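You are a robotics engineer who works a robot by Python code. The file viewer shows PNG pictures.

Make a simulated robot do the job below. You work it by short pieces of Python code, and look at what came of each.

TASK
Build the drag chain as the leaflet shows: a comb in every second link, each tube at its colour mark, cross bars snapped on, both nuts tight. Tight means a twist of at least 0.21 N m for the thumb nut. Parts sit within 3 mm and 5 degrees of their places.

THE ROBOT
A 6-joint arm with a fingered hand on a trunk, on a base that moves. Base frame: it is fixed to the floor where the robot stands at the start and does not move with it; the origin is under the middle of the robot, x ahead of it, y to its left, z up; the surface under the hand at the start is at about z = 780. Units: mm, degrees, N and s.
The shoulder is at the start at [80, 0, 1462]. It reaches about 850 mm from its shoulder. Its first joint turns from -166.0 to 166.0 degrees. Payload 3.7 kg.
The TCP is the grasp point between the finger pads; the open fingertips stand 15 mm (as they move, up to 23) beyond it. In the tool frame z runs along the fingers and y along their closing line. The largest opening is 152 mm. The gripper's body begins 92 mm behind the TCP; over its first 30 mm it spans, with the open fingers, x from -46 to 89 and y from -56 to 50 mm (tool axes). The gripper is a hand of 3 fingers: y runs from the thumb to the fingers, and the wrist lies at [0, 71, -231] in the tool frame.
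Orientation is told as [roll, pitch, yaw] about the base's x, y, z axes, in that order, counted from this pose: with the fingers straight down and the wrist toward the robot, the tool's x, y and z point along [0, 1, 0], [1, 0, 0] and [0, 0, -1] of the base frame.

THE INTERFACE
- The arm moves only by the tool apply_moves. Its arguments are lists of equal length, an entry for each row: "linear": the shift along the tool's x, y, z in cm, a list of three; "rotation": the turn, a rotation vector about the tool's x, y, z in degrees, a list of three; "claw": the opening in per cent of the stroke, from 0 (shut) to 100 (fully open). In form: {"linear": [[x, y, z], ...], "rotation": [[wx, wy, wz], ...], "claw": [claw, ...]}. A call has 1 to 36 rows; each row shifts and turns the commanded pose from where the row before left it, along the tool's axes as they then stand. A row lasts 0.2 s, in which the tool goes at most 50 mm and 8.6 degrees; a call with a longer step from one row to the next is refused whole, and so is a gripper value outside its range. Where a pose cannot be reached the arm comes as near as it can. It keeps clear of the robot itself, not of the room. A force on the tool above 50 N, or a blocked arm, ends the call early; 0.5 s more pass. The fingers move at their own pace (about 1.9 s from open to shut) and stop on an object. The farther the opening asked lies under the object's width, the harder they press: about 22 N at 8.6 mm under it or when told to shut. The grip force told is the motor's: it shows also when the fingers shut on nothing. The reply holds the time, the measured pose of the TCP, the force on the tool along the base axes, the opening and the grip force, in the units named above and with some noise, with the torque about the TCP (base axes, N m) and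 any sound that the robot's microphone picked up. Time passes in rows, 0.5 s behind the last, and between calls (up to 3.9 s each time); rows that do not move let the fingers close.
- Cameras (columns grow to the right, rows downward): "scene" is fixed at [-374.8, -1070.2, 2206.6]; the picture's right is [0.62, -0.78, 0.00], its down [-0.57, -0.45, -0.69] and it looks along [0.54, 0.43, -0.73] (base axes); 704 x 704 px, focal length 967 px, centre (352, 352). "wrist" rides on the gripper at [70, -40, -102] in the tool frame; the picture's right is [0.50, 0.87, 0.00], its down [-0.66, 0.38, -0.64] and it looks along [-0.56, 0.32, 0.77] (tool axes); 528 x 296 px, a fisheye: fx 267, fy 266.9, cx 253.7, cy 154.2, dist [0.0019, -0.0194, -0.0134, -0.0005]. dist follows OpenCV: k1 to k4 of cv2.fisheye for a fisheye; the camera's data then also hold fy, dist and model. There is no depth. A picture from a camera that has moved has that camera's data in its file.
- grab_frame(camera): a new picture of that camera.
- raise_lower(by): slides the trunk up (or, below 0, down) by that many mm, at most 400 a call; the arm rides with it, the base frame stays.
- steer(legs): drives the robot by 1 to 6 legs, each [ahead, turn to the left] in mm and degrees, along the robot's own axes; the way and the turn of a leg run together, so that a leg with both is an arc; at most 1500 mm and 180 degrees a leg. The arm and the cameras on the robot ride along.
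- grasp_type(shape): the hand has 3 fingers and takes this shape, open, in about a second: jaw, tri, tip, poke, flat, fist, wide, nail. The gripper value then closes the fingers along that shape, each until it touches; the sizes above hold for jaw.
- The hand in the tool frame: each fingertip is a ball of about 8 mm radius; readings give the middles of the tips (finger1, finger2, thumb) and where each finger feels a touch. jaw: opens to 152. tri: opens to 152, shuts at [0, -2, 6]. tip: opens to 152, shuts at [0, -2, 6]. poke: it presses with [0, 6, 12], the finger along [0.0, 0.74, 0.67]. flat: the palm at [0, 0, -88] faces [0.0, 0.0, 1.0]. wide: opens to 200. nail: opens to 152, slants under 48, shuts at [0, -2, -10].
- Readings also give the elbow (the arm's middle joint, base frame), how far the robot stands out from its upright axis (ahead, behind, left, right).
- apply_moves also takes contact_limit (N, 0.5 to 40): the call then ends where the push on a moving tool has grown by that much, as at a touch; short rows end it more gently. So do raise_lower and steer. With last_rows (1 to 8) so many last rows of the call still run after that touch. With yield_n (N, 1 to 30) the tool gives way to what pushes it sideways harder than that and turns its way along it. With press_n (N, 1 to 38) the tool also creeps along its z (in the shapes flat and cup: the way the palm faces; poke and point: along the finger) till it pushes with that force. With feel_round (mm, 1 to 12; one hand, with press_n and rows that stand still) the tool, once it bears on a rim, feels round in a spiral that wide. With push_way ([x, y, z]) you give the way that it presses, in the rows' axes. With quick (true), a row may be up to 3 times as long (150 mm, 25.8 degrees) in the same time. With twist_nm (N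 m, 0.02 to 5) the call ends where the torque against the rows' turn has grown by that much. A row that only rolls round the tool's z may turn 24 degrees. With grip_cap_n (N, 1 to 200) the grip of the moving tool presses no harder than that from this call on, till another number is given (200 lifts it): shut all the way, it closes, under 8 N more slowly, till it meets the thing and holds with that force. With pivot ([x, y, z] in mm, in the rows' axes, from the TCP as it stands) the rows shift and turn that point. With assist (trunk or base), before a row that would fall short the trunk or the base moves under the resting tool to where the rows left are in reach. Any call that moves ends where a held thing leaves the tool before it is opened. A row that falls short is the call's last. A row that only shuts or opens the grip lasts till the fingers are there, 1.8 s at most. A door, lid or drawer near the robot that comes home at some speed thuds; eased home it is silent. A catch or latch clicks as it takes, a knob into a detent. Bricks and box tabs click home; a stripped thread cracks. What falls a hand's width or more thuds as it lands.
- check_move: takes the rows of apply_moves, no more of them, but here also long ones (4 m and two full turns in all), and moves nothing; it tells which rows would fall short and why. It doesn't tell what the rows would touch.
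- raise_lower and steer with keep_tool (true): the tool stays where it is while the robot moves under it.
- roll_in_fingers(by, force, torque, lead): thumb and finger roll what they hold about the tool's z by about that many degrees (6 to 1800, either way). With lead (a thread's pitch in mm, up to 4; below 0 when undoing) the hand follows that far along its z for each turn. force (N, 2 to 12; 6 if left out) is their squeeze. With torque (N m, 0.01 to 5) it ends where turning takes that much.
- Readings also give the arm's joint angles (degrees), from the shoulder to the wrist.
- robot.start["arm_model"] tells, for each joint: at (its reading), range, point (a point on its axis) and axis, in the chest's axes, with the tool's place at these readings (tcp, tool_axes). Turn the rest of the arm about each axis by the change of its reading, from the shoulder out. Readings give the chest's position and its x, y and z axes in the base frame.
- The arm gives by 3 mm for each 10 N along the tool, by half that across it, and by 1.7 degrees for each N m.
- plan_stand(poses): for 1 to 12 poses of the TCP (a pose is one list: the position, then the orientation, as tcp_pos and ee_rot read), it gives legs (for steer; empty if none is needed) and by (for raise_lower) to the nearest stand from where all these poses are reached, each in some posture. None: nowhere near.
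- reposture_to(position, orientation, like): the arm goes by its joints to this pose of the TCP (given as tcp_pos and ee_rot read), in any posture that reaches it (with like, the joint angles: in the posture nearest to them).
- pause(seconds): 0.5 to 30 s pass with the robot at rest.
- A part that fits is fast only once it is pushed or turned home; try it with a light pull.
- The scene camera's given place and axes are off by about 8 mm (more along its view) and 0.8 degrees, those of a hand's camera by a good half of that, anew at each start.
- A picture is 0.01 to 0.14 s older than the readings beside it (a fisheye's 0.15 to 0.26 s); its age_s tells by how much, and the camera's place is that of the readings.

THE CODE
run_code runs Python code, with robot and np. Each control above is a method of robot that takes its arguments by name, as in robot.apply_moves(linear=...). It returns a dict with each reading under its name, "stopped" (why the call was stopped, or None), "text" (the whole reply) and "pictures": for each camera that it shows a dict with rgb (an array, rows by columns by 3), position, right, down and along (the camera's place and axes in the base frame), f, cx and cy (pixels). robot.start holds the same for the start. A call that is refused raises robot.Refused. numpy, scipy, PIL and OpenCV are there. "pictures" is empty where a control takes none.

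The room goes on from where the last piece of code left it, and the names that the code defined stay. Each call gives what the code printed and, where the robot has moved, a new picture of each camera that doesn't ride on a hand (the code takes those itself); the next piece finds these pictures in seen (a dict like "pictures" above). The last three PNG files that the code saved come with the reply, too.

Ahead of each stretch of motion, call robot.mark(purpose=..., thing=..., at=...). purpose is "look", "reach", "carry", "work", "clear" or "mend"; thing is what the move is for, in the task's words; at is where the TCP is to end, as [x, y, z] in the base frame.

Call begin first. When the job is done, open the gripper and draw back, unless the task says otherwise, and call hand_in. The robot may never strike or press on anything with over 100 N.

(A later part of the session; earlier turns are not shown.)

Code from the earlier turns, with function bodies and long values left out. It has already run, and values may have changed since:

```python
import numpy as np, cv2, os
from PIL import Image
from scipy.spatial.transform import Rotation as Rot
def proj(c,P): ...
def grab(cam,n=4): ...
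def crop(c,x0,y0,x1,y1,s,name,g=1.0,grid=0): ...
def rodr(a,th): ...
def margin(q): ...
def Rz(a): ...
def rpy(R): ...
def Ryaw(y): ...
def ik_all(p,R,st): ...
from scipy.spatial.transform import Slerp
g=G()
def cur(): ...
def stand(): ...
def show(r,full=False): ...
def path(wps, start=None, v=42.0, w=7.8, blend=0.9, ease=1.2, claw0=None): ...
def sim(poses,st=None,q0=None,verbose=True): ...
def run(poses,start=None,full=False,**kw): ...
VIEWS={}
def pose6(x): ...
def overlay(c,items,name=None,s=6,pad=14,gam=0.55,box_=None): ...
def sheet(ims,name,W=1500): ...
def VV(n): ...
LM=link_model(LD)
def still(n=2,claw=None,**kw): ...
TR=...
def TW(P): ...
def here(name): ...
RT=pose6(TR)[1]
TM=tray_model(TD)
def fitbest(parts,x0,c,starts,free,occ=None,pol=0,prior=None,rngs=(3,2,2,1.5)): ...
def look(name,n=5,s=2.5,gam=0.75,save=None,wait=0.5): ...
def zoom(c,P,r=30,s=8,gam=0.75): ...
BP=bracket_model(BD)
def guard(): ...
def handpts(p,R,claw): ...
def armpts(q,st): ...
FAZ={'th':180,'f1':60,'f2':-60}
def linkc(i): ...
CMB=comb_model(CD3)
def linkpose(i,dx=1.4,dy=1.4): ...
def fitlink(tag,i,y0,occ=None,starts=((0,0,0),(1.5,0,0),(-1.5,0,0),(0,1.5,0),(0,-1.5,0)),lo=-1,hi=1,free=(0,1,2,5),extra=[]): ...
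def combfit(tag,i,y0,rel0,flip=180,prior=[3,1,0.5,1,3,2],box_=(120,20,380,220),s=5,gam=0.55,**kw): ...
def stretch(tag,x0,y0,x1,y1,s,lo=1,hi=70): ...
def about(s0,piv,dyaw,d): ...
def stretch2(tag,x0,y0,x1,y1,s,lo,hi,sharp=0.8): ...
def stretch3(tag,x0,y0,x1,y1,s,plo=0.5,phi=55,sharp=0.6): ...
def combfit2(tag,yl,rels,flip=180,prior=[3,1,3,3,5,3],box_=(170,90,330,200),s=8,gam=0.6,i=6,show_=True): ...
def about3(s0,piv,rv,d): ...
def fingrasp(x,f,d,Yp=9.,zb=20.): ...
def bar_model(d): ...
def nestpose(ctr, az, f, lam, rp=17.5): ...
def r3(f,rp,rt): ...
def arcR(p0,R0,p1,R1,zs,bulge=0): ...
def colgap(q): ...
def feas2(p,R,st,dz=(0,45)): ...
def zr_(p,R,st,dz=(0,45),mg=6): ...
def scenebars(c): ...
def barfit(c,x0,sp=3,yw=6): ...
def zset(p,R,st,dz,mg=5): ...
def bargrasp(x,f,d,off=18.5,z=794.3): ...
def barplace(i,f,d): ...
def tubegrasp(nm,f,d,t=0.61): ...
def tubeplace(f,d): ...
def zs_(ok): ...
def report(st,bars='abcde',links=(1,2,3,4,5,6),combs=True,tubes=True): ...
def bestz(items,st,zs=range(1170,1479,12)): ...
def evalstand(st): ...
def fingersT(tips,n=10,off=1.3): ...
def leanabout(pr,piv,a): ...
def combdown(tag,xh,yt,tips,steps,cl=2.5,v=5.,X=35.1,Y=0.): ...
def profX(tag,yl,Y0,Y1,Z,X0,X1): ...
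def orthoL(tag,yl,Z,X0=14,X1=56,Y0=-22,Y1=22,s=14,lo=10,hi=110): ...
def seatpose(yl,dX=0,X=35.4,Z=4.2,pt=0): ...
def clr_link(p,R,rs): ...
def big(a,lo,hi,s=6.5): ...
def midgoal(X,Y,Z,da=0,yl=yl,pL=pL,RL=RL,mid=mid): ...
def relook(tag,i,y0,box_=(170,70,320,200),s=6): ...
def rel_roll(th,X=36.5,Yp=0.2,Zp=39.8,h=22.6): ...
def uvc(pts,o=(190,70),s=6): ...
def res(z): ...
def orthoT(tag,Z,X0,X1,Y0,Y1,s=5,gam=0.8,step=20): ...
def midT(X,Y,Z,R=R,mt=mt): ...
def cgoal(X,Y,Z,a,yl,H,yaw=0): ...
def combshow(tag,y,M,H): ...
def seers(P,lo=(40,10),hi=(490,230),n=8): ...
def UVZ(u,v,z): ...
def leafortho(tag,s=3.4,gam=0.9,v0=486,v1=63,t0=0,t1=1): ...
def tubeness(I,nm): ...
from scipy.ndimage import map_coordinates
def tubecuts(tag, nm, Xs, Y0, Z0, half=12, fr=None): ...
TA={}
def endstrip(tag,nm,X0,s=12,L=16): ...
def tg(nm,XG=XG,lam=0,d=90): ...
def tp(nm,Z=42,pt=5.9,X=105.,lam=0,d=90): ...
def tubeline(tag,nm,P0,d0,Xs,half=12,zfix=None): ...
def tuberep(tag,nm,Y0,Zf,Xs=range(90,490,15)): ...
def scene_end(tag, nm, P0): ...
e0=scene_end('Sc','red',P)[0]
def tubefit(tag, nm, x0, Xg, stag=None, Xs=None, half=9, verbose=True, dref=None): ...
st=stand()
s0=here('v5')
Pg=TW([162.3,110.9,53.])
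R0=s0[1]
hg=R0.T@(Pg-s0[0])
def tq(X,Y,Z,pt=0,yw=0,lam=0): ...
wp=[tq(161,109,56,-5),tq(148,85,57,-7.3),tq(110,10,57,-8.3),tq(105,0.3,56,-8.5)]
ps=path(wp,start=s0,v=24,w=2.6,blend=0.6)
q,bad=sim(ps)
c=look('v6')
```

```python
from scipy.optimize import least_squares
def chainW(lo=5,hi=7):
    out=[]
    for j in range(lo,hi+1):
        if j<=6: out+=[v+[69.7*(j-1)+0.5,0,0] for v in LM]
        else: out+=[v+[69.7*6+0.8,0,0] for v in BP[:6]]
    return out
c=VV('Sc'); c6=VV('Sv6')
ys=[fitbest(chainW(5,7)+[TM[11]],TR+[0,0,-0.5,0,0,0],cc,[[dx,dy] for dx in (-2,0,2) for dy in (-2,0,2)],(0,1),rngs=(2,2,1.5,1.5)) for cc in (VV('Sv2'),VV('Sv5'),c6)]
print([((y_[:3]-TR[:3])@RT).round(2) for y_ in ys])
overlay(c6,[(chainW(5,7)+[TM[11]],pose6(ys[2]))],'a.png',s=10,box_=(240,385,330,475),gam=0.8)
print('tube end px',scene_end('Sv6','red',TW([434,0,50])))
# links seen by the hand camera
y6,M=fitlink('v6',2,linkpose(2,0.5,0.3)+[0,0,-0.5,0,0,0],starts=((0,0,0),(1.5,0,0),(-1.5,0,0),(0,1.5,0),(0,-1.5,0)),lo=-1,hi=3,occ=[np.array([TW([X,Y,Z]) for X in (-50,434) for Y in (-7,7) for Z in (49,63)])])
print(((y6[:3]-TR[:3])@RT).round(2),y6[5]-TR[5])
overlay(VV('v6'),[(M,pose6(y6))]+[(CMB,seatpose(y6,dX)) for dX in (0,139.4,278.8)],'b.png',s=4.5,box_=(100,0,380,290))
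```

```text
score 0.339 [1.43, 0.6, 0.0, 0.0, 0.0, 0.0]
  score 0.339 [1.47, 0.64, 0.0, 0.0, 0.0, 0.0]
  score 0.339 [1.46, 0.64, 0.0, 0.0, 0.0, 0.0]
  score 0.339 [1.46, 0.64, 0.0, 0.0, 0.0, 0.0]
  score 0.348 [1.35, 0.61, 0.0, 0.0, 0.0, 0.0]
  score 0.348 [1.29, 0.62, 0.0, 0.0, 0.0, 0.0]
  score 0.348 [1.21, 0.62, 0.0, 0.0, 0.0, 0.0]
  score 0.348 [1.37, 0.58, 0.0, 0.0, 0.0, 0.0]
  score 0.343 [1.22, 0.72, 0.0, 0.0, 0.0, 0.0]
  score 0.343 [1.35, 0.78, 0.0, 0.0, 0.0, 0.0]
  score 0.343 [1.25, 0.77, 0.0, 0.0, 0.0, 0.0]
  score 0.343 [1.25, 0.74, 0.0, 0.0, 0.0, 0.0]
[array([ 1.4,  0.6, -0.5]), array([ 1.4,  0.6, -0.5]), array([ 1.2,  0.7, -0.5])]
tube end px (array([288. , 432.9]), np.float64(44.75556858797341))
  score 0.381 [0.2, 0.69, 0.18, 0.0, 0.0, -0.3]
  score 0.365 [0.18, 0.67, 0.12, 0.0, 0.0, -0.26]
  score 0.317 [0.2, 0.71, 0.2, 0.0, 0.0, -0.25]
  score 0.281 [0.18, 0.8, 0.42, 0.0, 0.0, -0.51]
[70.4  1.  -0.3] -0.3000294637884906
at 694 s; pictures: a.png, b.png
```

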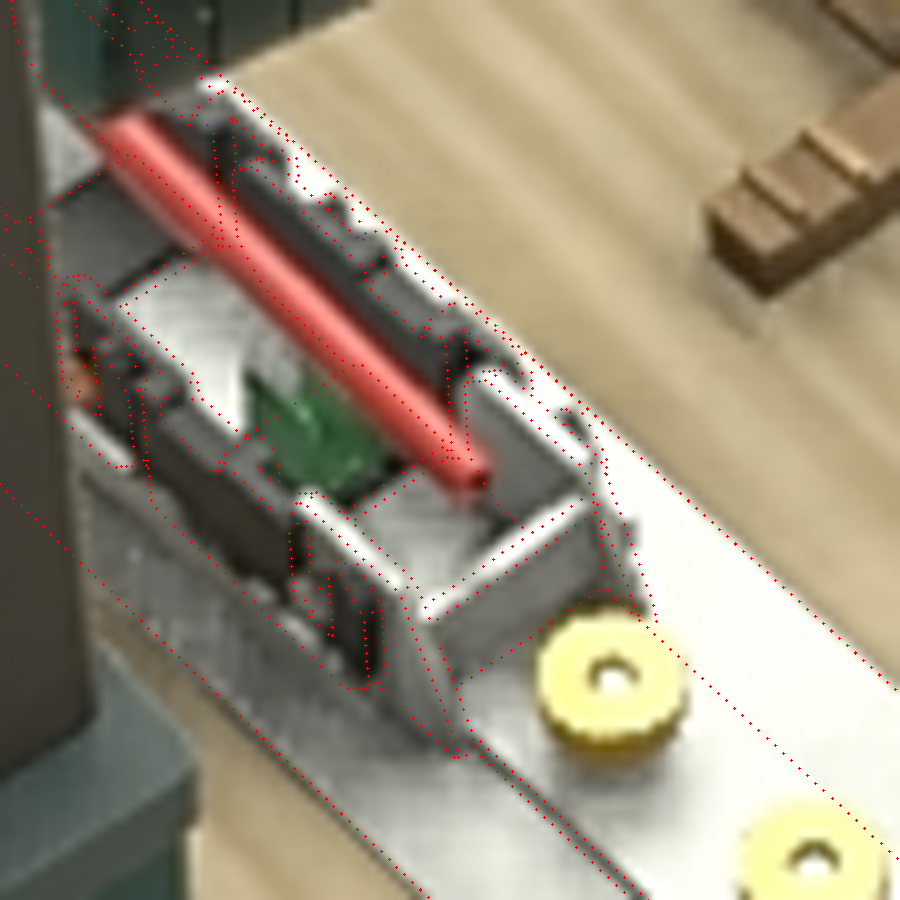

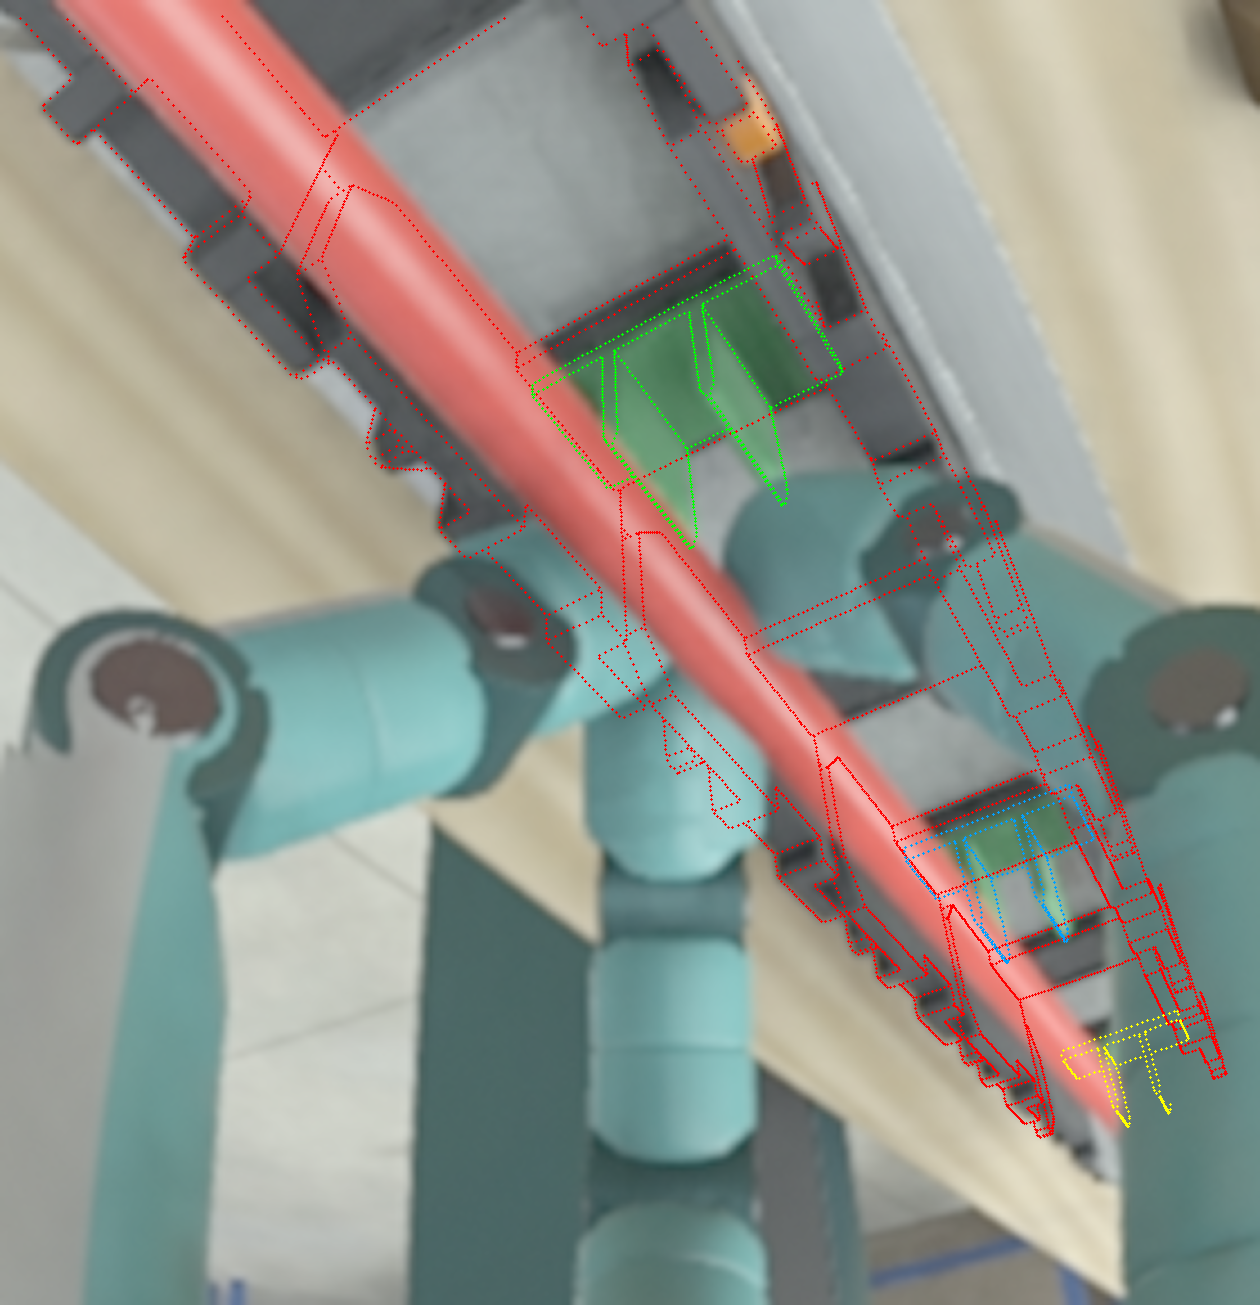

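```python
YS=np.mean(ys,0)
def chainframe(yl,i):
    t,Q=pose6(yl); return t-Q@[69.7*(i-1)+0.5,0,0],Q
def wcuts(tag,nm,F,x,Xg,Xs=None):
    t,Q=F; Xs=np.arange(Xg-80,Xg+320,6) if Xs is None else Xs
    cuts=tubecuts(tag,nm,Xs,0,0,half=12,fr=lambda X:t+Q@[X,x[0]+x[2]*(X-Xg),x[1]+x[3]*(X-Xg)])
    return np.array([k[0] for k in cuts]),np.array([(k[1]-t)@Q for k in cuts]),np.array([k[2]@Q for k in cuts]),np.array([k[4] for k in cuts])
def scuts(stag,nm,x,Xg,Xs):
    # middle of the tube across the scene picture, as offsets in px from the guess
    c=VV(stag); T=tubeness(c['rgb'],nm); t,Q=pose6(YS); out=[]
    for X in Xs:
        f=lambda X:proj(c,t+Q@[X,x[0]+x[2]*(X-Xg),x[1]+x[3]*(X-Xg)]); u=f(X); d=f(X+5)-u; d/=np.linalg.norm(d); n=np.array([d[1],-d[0]]); s=np.linspace(-6,6,49); U=u+s[:,None]*n
        v=map_coordinates(T,[U[:,1],U[:,0]],order=1)
        if v.max()<0.4 or max(v[0],v[-1])>0.3*v.max(): continue
        i=np.nonzero(v>0.5*v.max())[0]; out.append((X,u+n*(s[i[0]]+s[i[-1]])/2,n,s[i[-1]]-s[i[0]]))
    return out
def tubeboth(tag,stag,nm,F,x0,Xg,Zg,sZ=0.8,Xs=np.arange(320,425,4),Lp=None):
    x=np.array(x0,float); c=VV(stag); ts,Qs=pose6(YS)
    for it in range(3):
        X,Pl,N,D=wcuts(tag,nm,F,x,Xg); sc=scuts(stag,nm,x,Xg,Xs)
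        def f(y):
            L=lambda X:np.c_[X,y[0]+y[2]*(X-Xg),y[1]+y[3]*(X-Xg)]
            r1=((L(X)-Pl)*N).sum(1)/(0.6*D/130)
            r2=[(proj(c,ts+Qs@L(np.array([k[0]]))[0])-k[1])@k[2]/0.8 for k in sc]
            return np.r_[r1,r2,(y[1]-Zg)/sZ]
        s=least_squares(f,x,loss='soft_l1',x_scale=[1,1,0.01,0.01]); x=s.x
    Cv=np.linalg.inv(s.jac.T@s.jac)
    for Xq in (-45,105,244,384,434):
        a=np.array([1,0,Xq-Xg,0]); b=np.array([0,1,0,Xq-Xg]); print('X %d: Y %.1f(%.1f) Z %.1f(%.1f)'%(Xq,a@x,np.sqrt(a@Cv@a),b@x,np.sqrt(b@Cv@b)),end=' | ')
    print('\n yaw %.2f pitch %.2f n %d/%d'%(np.degrees(x[2]),-np.degrees(x[3]),len(X),len(sc)),'scene width %.1f'%np.median([k[3] for k in sc]) if sc else '')
    return x
F=chainframe(y6,2); p,R=here('v6'); gp=(p+R@hg-F[0])@F[1]; print('grip',gp.round(1),'tips',((p+VIEWS['v6']['tips']@R.T-F[0])@F[1]).round(1).tolist())
xt=tubeboth('v6','Sv6','red',F,[0,57,0,-0.03],105,gp[2]+1)
def endX(stag,nm,x,Xg):
    e=scene_end(stag,nm,TW([434,x[0]+x[2]*(434-Xg),x[1]+x[3]*(434-Xg)]))[0]; c=VV(stag); ts,Qs=pose6(YS); Xs=np.arange(415,455,0.1)
    U=proj(c,np.c_[Xs,x[0]+x[2]*(Xs-Xg),x[1]+x[3]*(Xs-Xg)]@Qs.T+ts); return Xs[np.argmin(np.linalg.norm(U-e,axis=1))]
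print('end X',endX('Sv6','red',xt,105))
# the same measure on the rack, where the end is at 491.3
c=VV('Sc'); ts,Qs=pose6(YS); print('rack check',(proj(c,ts+Qs@[491.3,109.7,18.0])-e0).round(2))
```

```text
grip [104.3  -0.5  56.2] tips [[105.3, 8.7, 56.1], [111.6, -10.7, 58.5], [98.6, -10.4, 56.9]]
X -45: Y -1.7(0.6) Z 63.3(1.3) | X 105: Y -0.9(0.4) Z 57.3(0.8) | X 244: Y -0.1(0.3) Z 51.7(0.6) | X 384: Y 0.7(0.4) Z 46.1(0.8) | X 434: Y 1.0(0.5) Z 44.1(1.0) | 
 yaw 0.33 pitch 2.30 n 26/26 scene width 7.0
end X 434.9000000000045
rack check [ 0.4 -0.1]
at 694 s; pictures: none, as the robot has not moved
```

```python
s0=here('v6'); p,R=s0; Pg=p+R@hg
def trel(dx,dy,dz,pt=0,yw=0):
    Rn=Rz(yw)@rodr(RT[:,1],np.radians(pt))@R; return Pg+RT@[dx,dy,dz]-Rn@hg,Rn,g.claw
ps=[trel(0,0.6,-1,0,-0.25),trel(0,0.9,-3.5,0,-0.38),trel(0,0.9,-7,0.3,-0.38),trel(0,0.9,-10.5,0.8,-0.38),trel(0,0.9,-13.5,1.3,-0.38),trel(0,0.9,-15.3,1.6,-0.38)]
r=run(ps,start=s0,contact_limit=3)
c=look('v7'); VIEWS['Sv7']=grab('scene',5)
def tubestate(tag,stag,nm,i,x0,Xg,hg,y0=None,Xs=np.arange(320,425,4),lo=-1,hi=3,sZ=0.8):
    x0=np.array(x0,float); y0=linkpose(i,0.5,0.3)+[0,0,-0.5,0,0,0] if y0 is None else y0
    occ=[np.array([TW([X,x0[0]+Y,x0[1]+x0[3]*(X-Xg)+Z]) for X in (-50,434) for Y in (-7,7) for Z in (-6,6)])]
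    y,M=fitlink(tag,i,y0,starts=((0,0,0),(1.5,0,0),(-1.5,0,0)),lo=lo,hi=hi,occ=occ); F=chainframe(y,i); p,R=here(tag); gp=(p+R@hg-F[0])@F[1]; tips=VIEWS[tag]['tips']
    print('grip',gp.round(1),'tips',((p+tips@R.T-F[0])@F[1]).round(1).tolist(),'r',np.hypot(*tips[:,:2].T).round(1),'F',g.last.get('mean force'),g.last['grasp_force'],g.last.get('touch'))
    x=tubeboth(tag,stag,nm,F,x0,Xg,gp[2]+1,Xs=Xs,sZ=sZ)
    im=overlay(VV(tag),[(CMB,seatpose(y,69.7*(j-i))) for j in (2,4,6) if j>=i-1],s=4,box_=(170,40,380,290))
    sheet([im,zoom(VV(stag),TW([400,0,25]),r=32,s=10)],'a.png'); return x,y
xt,y7=tubestate('v7','Sv7','red',2,[0,42,0,-0.1],105,hg)
```

```text
STOP: None time_s 696.0 | tcp_pos [485.1, 21.9, 828.1] | ee_rot [-3.6, -6.1, -69.7] | force [-0.2, 0.3, -0.5] | ft_torque [0.0, 0.03, 0.0] | opening 13.7 | grasp_force 10.1 | fingertips [[12.2, 7.5, 4.5], [-7.4, 3.9, 3.4], [-1.1, -7.7, 2.8]] | joint angles [-84.0, 13.7, 0.0, 111.2, 22.8, -98.0, 151.8] | chest position [327.5, -331.8, 1266.2]
   > touch: [[8.0, 5.6, 2.8], [-2.6, 7.3, 3.3], [2.7, -5.0, 0.5]]
   > joints allow a turn about the tool's z of: [20.0, -40.0]
  score 0.322 [-0.27, -0.49, -0.3, 0.0, 0.0, -0.24]
  score 0.307 [-0.27, -0.48, -0.22, 0.0, 0.0, -0.31]
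  score 0.285 [-0.32, -0.47, -0.16, 0.0, 0.0, -0.46]
grip [103.4   1.   40.8] tips [[103.2, 10.5, 40.6], [111.2, -7.5, 42.7], [97.7, -8.9, 41.6]] r [14.7  8.2  7.8] F [-0.14, -0.39, 0.19] 10.1 [[7.6, 5.8, 1.9], [-3.8, 6.5, 2.4], [3.7, -5.6, 0.5]]
X -45: Y -1.0(0.7) Z 55.6(1.4) | X 105: Y 0.3(0.4) Z 42.2(0.9) | X 244: Y 1.5(0.3) Z 29.7(0.6) | X 384: Y 2.7(0.4) Z 17.2(0.9) | X 434: Y 3.2(0.5) Z 12.7(1.0) | 
 yaw 0.50 pitch 5.13 n 26/27 scene width 6.5
at 697 s; pictures: scene, a.png
```

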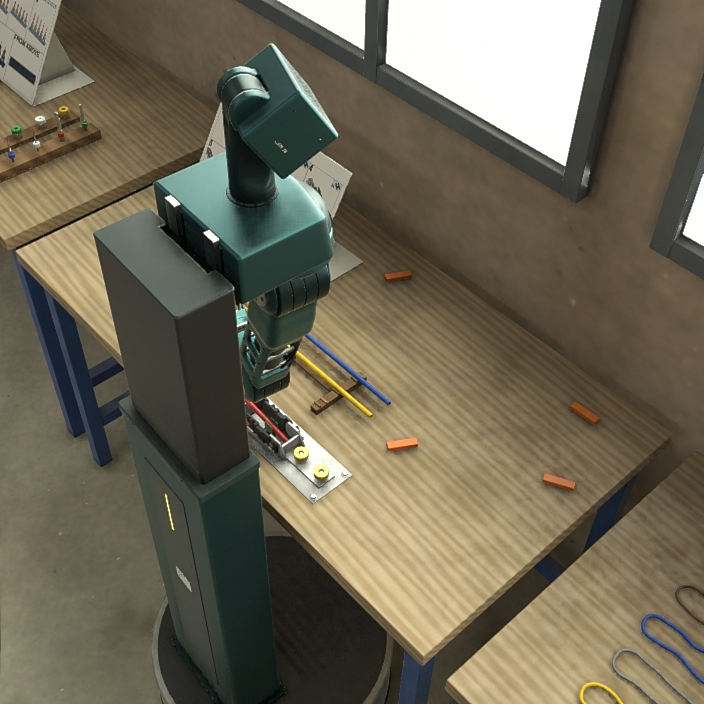

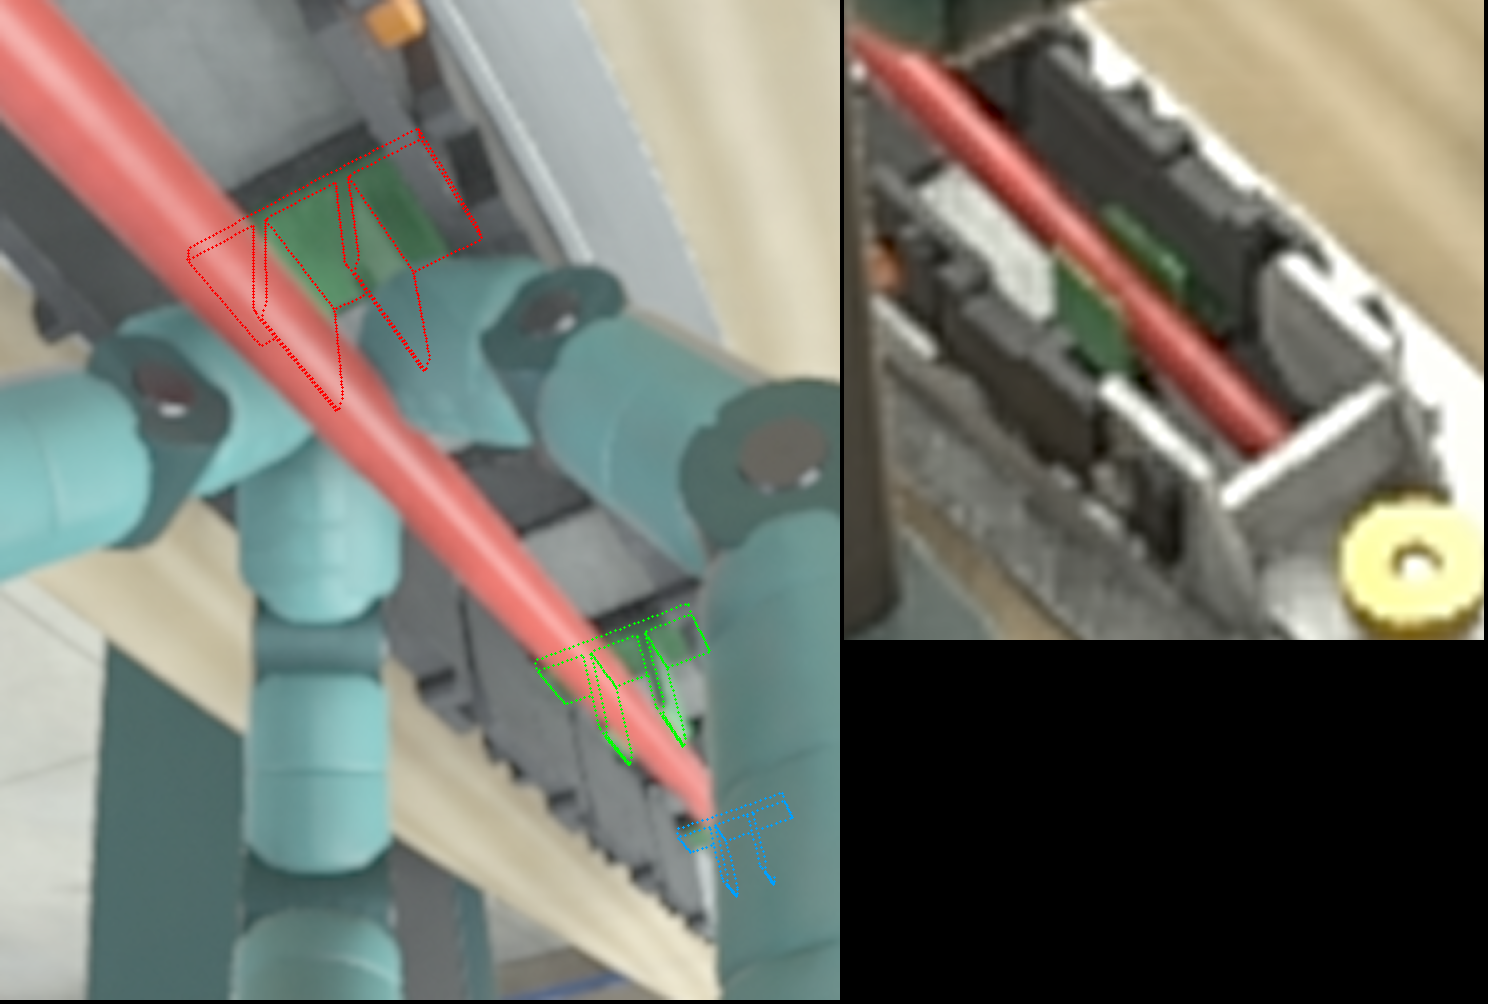

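```python
s0=here('v7'); p,R=s0; Pg=p+R@hg
ps=[trel(1,0,-0.3)[:2]+(9,),trel(2,0,-0.6)[:2]+(9,),trel(2,0,-0.6)[:2]+(9,)]
r=run(ps,start=s0,grip_cap_n=2)
c=look('v8'); VIEWS['Sv8']=grab('scene',5)
xt,y8=tubestate('v8','Sv8','red',2,[0,42,0,-0.1],105,hg)
```

```text
STOP: None time_s 697.7 | tcp_pos [483.8, 18.2, 827.4] | ee_rot [-3.6, -6.1, -69.7] | force [0.0, 0.6, 0.5] | ft_torque [-0.02, -0.03, -0.04] | opening 13.4 | grasp_force 0.0 | fingertips [[14.5, 8.1, 6.1], [-7.8, 5.2, 3.7], [-1.1, -7.7, 2.8]] | joint angles [-84.0, 13.3, 0.0, 111.7, 22.9, -98.1, 151.8] | chest position [327.5, -332.0, 1266.2]
   > touch: [[9.1, 5.6, 2.6], [-2.6, 5.5, 3.9], -]
   > joints allow a turn about the tool's z of: [20.0, -40.0]
  score 0.317 [0.54, 0.76, 1.42, 0.0, 0.0, -0.18]
  score 0.316 [0.55, 0.73, 1.35, 0.0, 0.0, -0.15]
  score 0.252 [0.49, 0.75, 1.36, 0.0, 0.0, -0.15]
grip [106.    1.1  40.4] tips [[106.7, 12.4, 39.0], [114.8, -8.2, 42.0], [100.3, -8.8, 41.2]] r [16.5  9.4  7.8] F [-0.24, -0.13, 0.2] 0.1 [[9.6, 6.5, 4.1], [-2.7, 6.9, 2.5], None]
X -45: Y 1.9(0.7) Z 56.5(1.4) | X 105: Y 1.4(0.4) Z 41.8(0.9) | X 244: Y 1.0(0.3) Z 28.1(0.6) | X 384: Y 0.6(0.4) Z 14.4(0.9) | X 434: Y 0.5(0.5) Z 9.5(1.1) | 
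 yaw -0.16 pitch 5.63 n 26/27 scene width 5.8
at 698 s; pictures: scene, a.png
```

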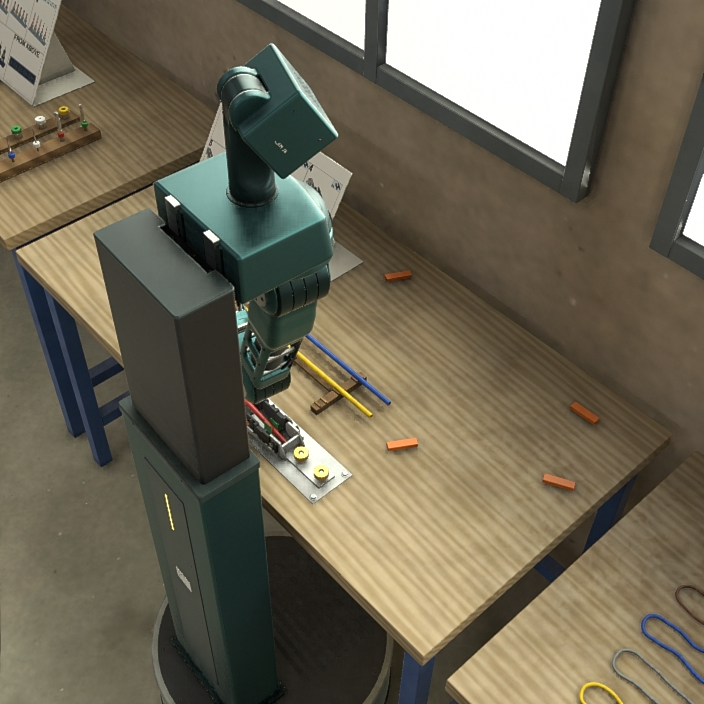

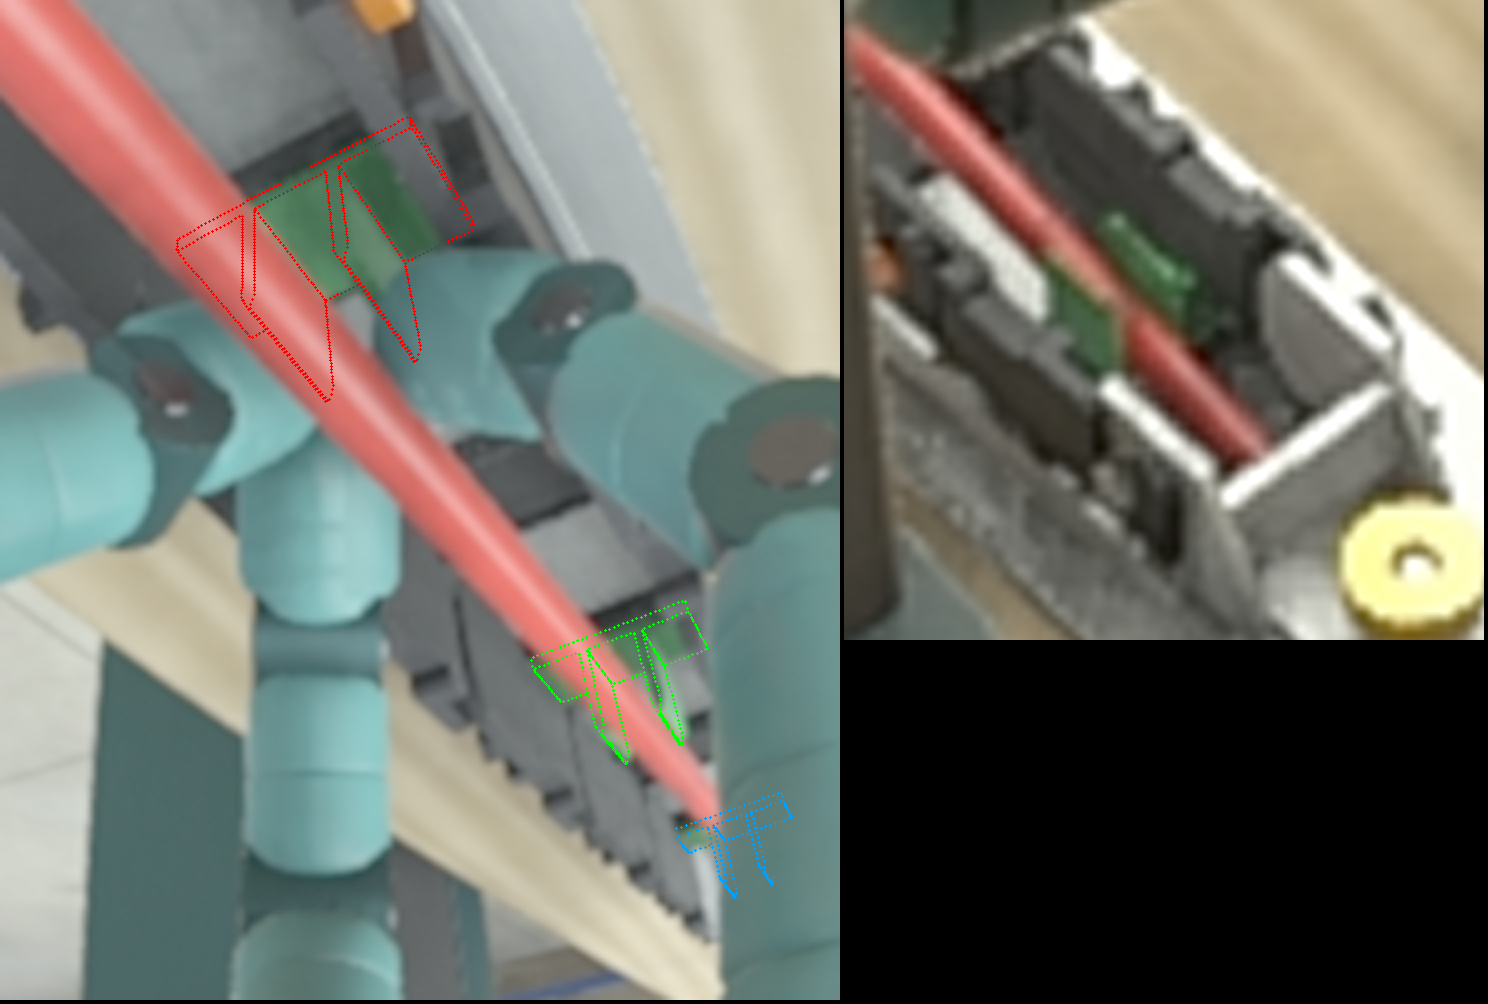

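```python
robot.mark(purpose='clear',thing='red tube',at=cur()[0].round(1).tolist())
show(still(2,claw=14))
c=look('v9'); VIEWS['Sv9']=grab('scene',5); crop(VV('v9'),0,0,528,296,2.6,'b.png',g=0.65)
Image.fromarray(zoom(VV('Sv9'),TW([400,0,25]),r=32,s=10)).save('a.png'); print(np.hypot(*c['tips'][:,:2].T).round(1),g.last.get('touch'))
```

```text
STOP: None time_s 699.3 | tcp_pos [483.8, 18.3, 827.5] | ee_rot [-3.6, -6.1, -69.7] | force [0.0, -0.4, 0.1] | ft_torque [0.02, 0.01, -0.01] | opening 21.6 | grasp_force 0.0 | fingertips [[15.0, 8.1, 5.8], [-10.1, 6.3, 3.0], [0.0, -11.8, 3.4]] | joint angles [-84.0, 13.3, 0.0, 111.6, 22.9, -98.1, 151.8] | chest position [327.5, -332.0, 1266.2]
   > mean force: [-0.41, -0.11, -0.03]
   > joints allow a turn about the tool's z of: [20.0, -40.0]
[18.8 11.9 11.8] None
at 700 s; pictures: scene, b.png, a.png
```

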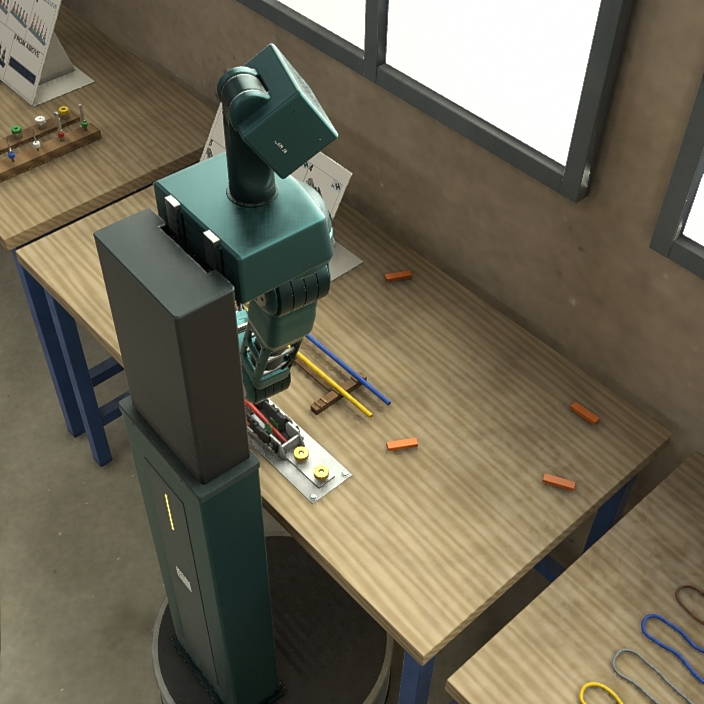

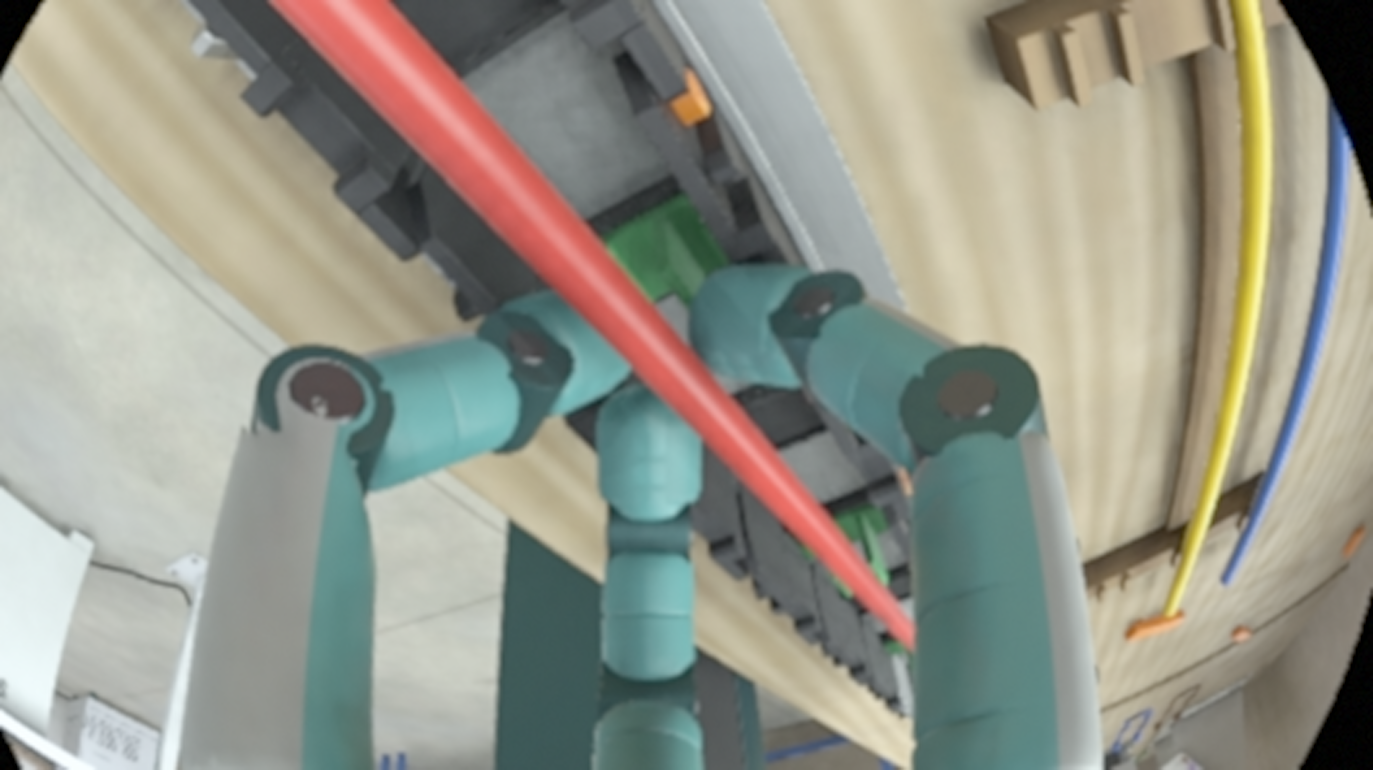

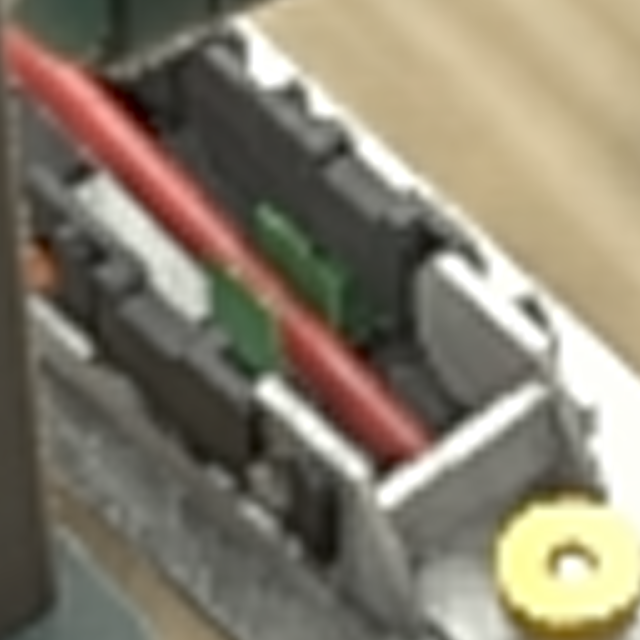

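```python
xt,y9=tubestate('v9','Sv9','red',2,[0,40,0,-0.1],105,hg,sZ=4)
show(still(2,claw=19))
c=look('v10'); VIEWS['Sv10']=grab('scene',5); crop(VV('v10'),0,0,528,296,2.6,'b.png',g=0.65)
Image.fromarray(zoom(VV('Sv10'),TW([400,0,25]),r=32,s=10)).save('a.png'); print(np.hypot(*c['tips'][:,:2].T).round(1),g.last.get('touch'))
```

```text
score 0.270 [0.08, 0.89, 1.78, 0.0, 0.0, -0.4]
  score 0.263 [0.54, 0.74, 1.4, 0.0, 0.0, -0.2]
  score 0.258 [0.55, 0.72, 1.34, 0.0, 0.0, -0.17]
grip [106.3   1.2  40.1] tips [[106.9, 14.7, 39.8], [117.2, -9.6, 42.6], [96.7, -9.9, 39.7]] r [18.8 11.9 11.8] F [-0.14, 0.43, -0.24] 0.1 None
X -45: Y 2.8(2.2) Z 62.9(4.8) | X 105: Y 2.5(1.3) Z 45.4(3.2) | X 244: Y 2.1(0.6) Z 29.2(1.7) | X 384: Y 1.7(0.4) Z 12.9(0.8) | X 434: Y 1.6(0.6) Z 7.0(1.0) | 
 yaw -0.15 pitch 6.69 n 30/27 scene width 6.0
STOP: None time_s 701.0 | tcp_pos [486.2, 18.6, 829.0] | ee_rot [-3.5, -6.1, -69.8] | force [3.2, -0.4, 3.2] | ft_torque [0.0, -0.01, -0.02] | opening 28.5 | grasp_force 0.1 | fingertips [[18.2, 11.0, 4.5], [-19.6, 10.1, 5.8], [-0.3, -20.7, 5.4]] | joint angles [-83.9, 13.4, 0.0, 111.8, 22.8, -98.2, 151.7] | chest position [327.9, -332.4, 1266.2]
   > mean force: [1.21, -0.15, 1.09]
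   > touch: [[18.5, 10.6, 12.1], -, [-5.9, -26.5, 7.6]]
   > joints allow a turn about the tool's z of: [20.0, -40.0]
[22.  22.7 22.1] [[20.7, 9.1, 14.2], None, [-5.9, -28.2, 8.0]]
at 701 s; pictures: scene, b.png, a.png
```

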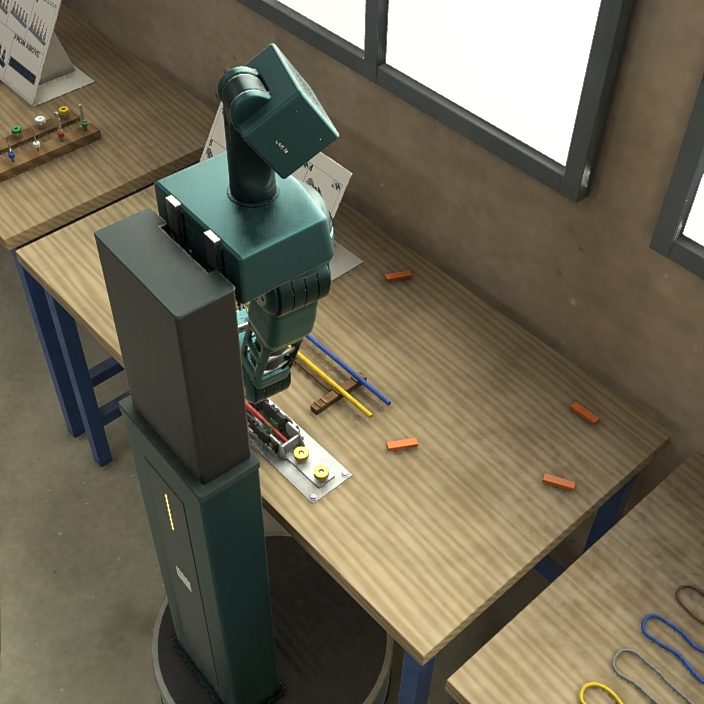

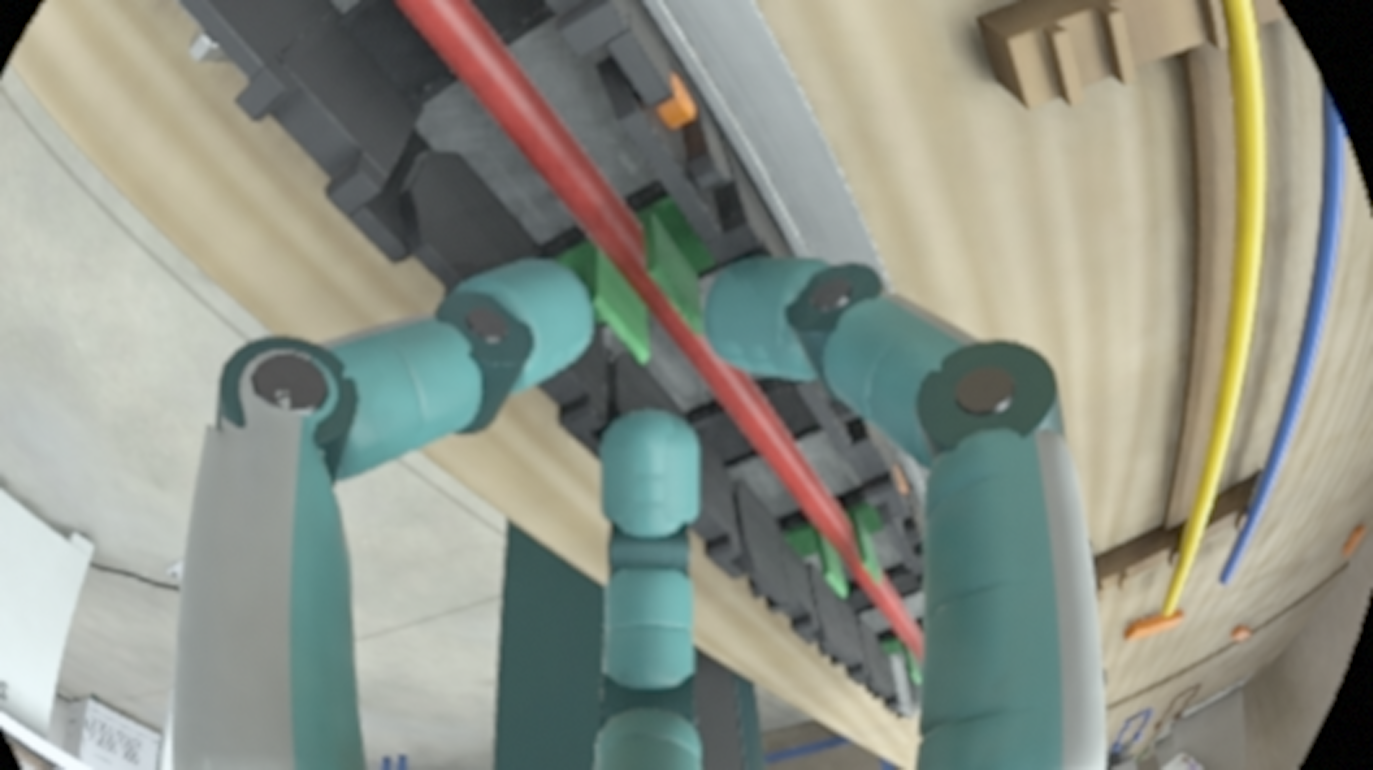

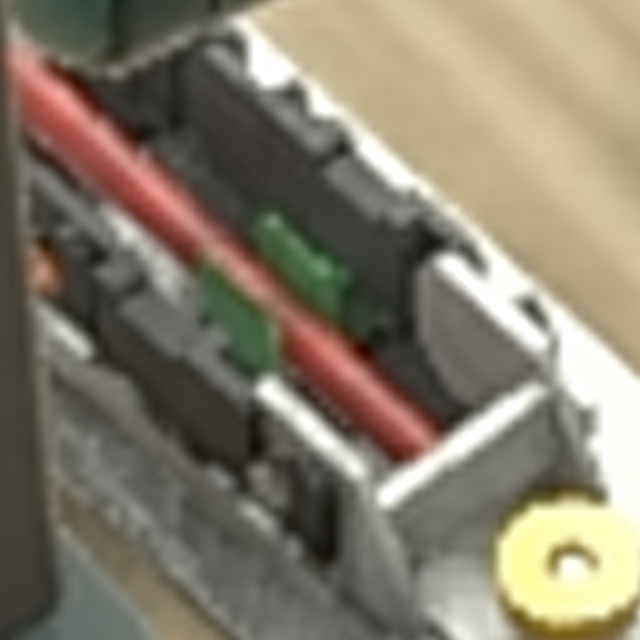

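```python
y10_,M=fitlink('v10',2,linkpose(2,0.5,0.3)+[0,0,-0.5,0,0,0],starts=((0,0,0),(1.5,0,0),(-1.5,0,0)),lo=-1,hi=3); F=chainframe(y10_,2)
X,Pl,N,D=wcuts('v10','red',F,[0,12.3,0,0],105); print(' | '.join('%.0f: %.1f'%(x_,((Pl[i]-[x_,0,12.3])@N[i])) for i,x_ in enumerate(X)))
def tg(nm,XG=XG,lam=0,d=90,off=5.0):
    x=TA[nm]; P=TW([XG,x[0]+x[2]*(XG-250)/240,17.3]); R=rodr(RT[:,0],np.radians(lam))@Ryaw(TR[5]+d-FAZ['f1']); return P-R@np.array([off*np.cos(np.radians(30)),off*np.sin(np.radians(30)),6]),R
def gotube(nm,tag):
    s0=here(tag); G=tg(nm); sl=Slerp([0,1],Rot.from_matrix([s0[1],G[1]])); a=(s0[0]-TR[:3])@RT; b=(G[0]-TR[:3])@RT
    wp=[(TW([a[0]+1,a[1]+1,64]),sl(0.1).as_matrix(),22),(TW([a[0]+(b[0]-a[0])*0.4,62,62]),sl(0.6).as_matrix(),26),(G[0]+[0,0,27],G[1],26),G+(26,)]
    ps=path(wp,start=s0,v=30,w=6,blend=0.6); q,bad=sim(ps); assert not bad
    for p,R,c_ in ps:
        Hp,rr=handpts(p,R,c_); L=(Hp-TR[:3])@RT; print(((p-TR[:3])@RT).round(),np.round(min([(np.hypot(max(abs(l[1])-28.8,0),max(l[2]-35.5,0))-r_) for l,r_ in zip(L,rr)]),1),end=' | ')
    return ps,s0,G
ps,s0,G=gotube('yellow','v10')
```

```text
score 0.319 [-1.07, -0.57, -0.13, 0.0, 0.0, -0.02]
  score 0.319 [-1.05, -0.57, -0.14, 0.0, 0.0, -0.02]
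  score 0.316 [-0.4, -0.78, -0.48, 0.0, 0.0, -0.0]
49: -0.4 | 55: -0.3 | 61: -0.3 | 67: -0.3 | 73: -0.3 | 79: -0.2 | 85: -0.4 | 169: -0.4 | 175: -0.1 | 181: -0.6 | 187: -0.1 | 193: -0.0 | 199: -0.1 | 205: -0.1 | 211: 0.5 | 217: -0.1 | 223: -1.3 | 229: -0.5 | 235: -0.6 | 241: -0.5 | 289: -0.8 | 295: -0.3 | 301: -0.0 | 307: -0.7 | 313: -0.7 | 319: -0.2 | 325: -0.1
rows 9 margin 10 maxdq 5 leaflet 80 armlow 873 end [-54.0, 9.0, 111.0, 38.0, -101.0, 125.0]  
[106.  -0.  55.] 1.5 | [112.  17.  63.] 10.3 | [121.  42.  63.] 10.0 | [130.  67.  61.] 21.4 | [140.  92.  58.] 42.6 | [149. 117.  55.] 66.1 | [158. 141.  51.] 89.1 | [162. 152.  34.] 92.2 | [162. 152.  23.] 88.3 |
at 701 s; pictures: none, as the robot has not moved
```

```python
robot.mark(purpose='reach',thing='yellow tube',at=G[0].round(1).tolist())
r=run(ps,start=s0)
c=look('w1'); crop(VV('w1'),0,0,528,296,2.6,'b.png',g=0.75); VIEWS['Sw1']=grab('scene',5)
o=tuberep('w1','yellow',157.3,lambda X:17.6); p,R=here('w1'); print('tcp',((p-TR[:3])@RT).round(1),((G[0]-TR[:3])@RT).round(1))
Image.fromarray(zoom(VV('Sw1'),TW([400,0,25]),r=32,s=10)).save('a.png')
```

```text
STOP: None time_s 703.7 | tcp_pos [628.0, -62.9, 804.7] | ee_rot [-0.4, -0.2, -69.5] | force [-0.6, 1.1, -0.1] | ft_torque [0.01, 0.0, 0.04] | opening 39.6 | grasp_force 0.0 | fingertips [[25.1, 14.0, 5.6], [-24.1, 13.6, 6.3], [-0.3, -28.3, 5.6]] | joint angles [-53.9, 9.0, 0.0, 111.0, 37.6, -100.7, 125.1] | chest position [327.9, -332.4, 1265.7]
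   > joints allow a turn about the tool's z of: [50.0, -20.0]
tips [[162.7, 177.6, 16.0], [186.8, 134.8, 15.6], [138.6, 134.6, 16.1]] r [28.7 27.7 28.3] F [0.17, -0.11, -0.11] T [0.03, 0.01, -0.01] grip 0.0 None
105: 155.8 w10.2 | 120: 155.8 w10.2 | 150: 155.8 w10.2 | 195: 156.0 w10.5 | 210: 156.0 w10.0 | 225: 156.1 w10.8 | 241: 156.1 w10.8 | 256: 156.1 w10.8 | 271: 156.1 w10.8 | 286: 156.1 w10.8 | 301: 156.1 w10.8 | 316: 156.0 w11.0 | 331: 155.7 w11.5 | 346: 155.8 w11.8
tcp [163.  148.9  21.7] [162.3 152.1  23.3]
at 704 s; pictures: scene, b.png, a.png
```

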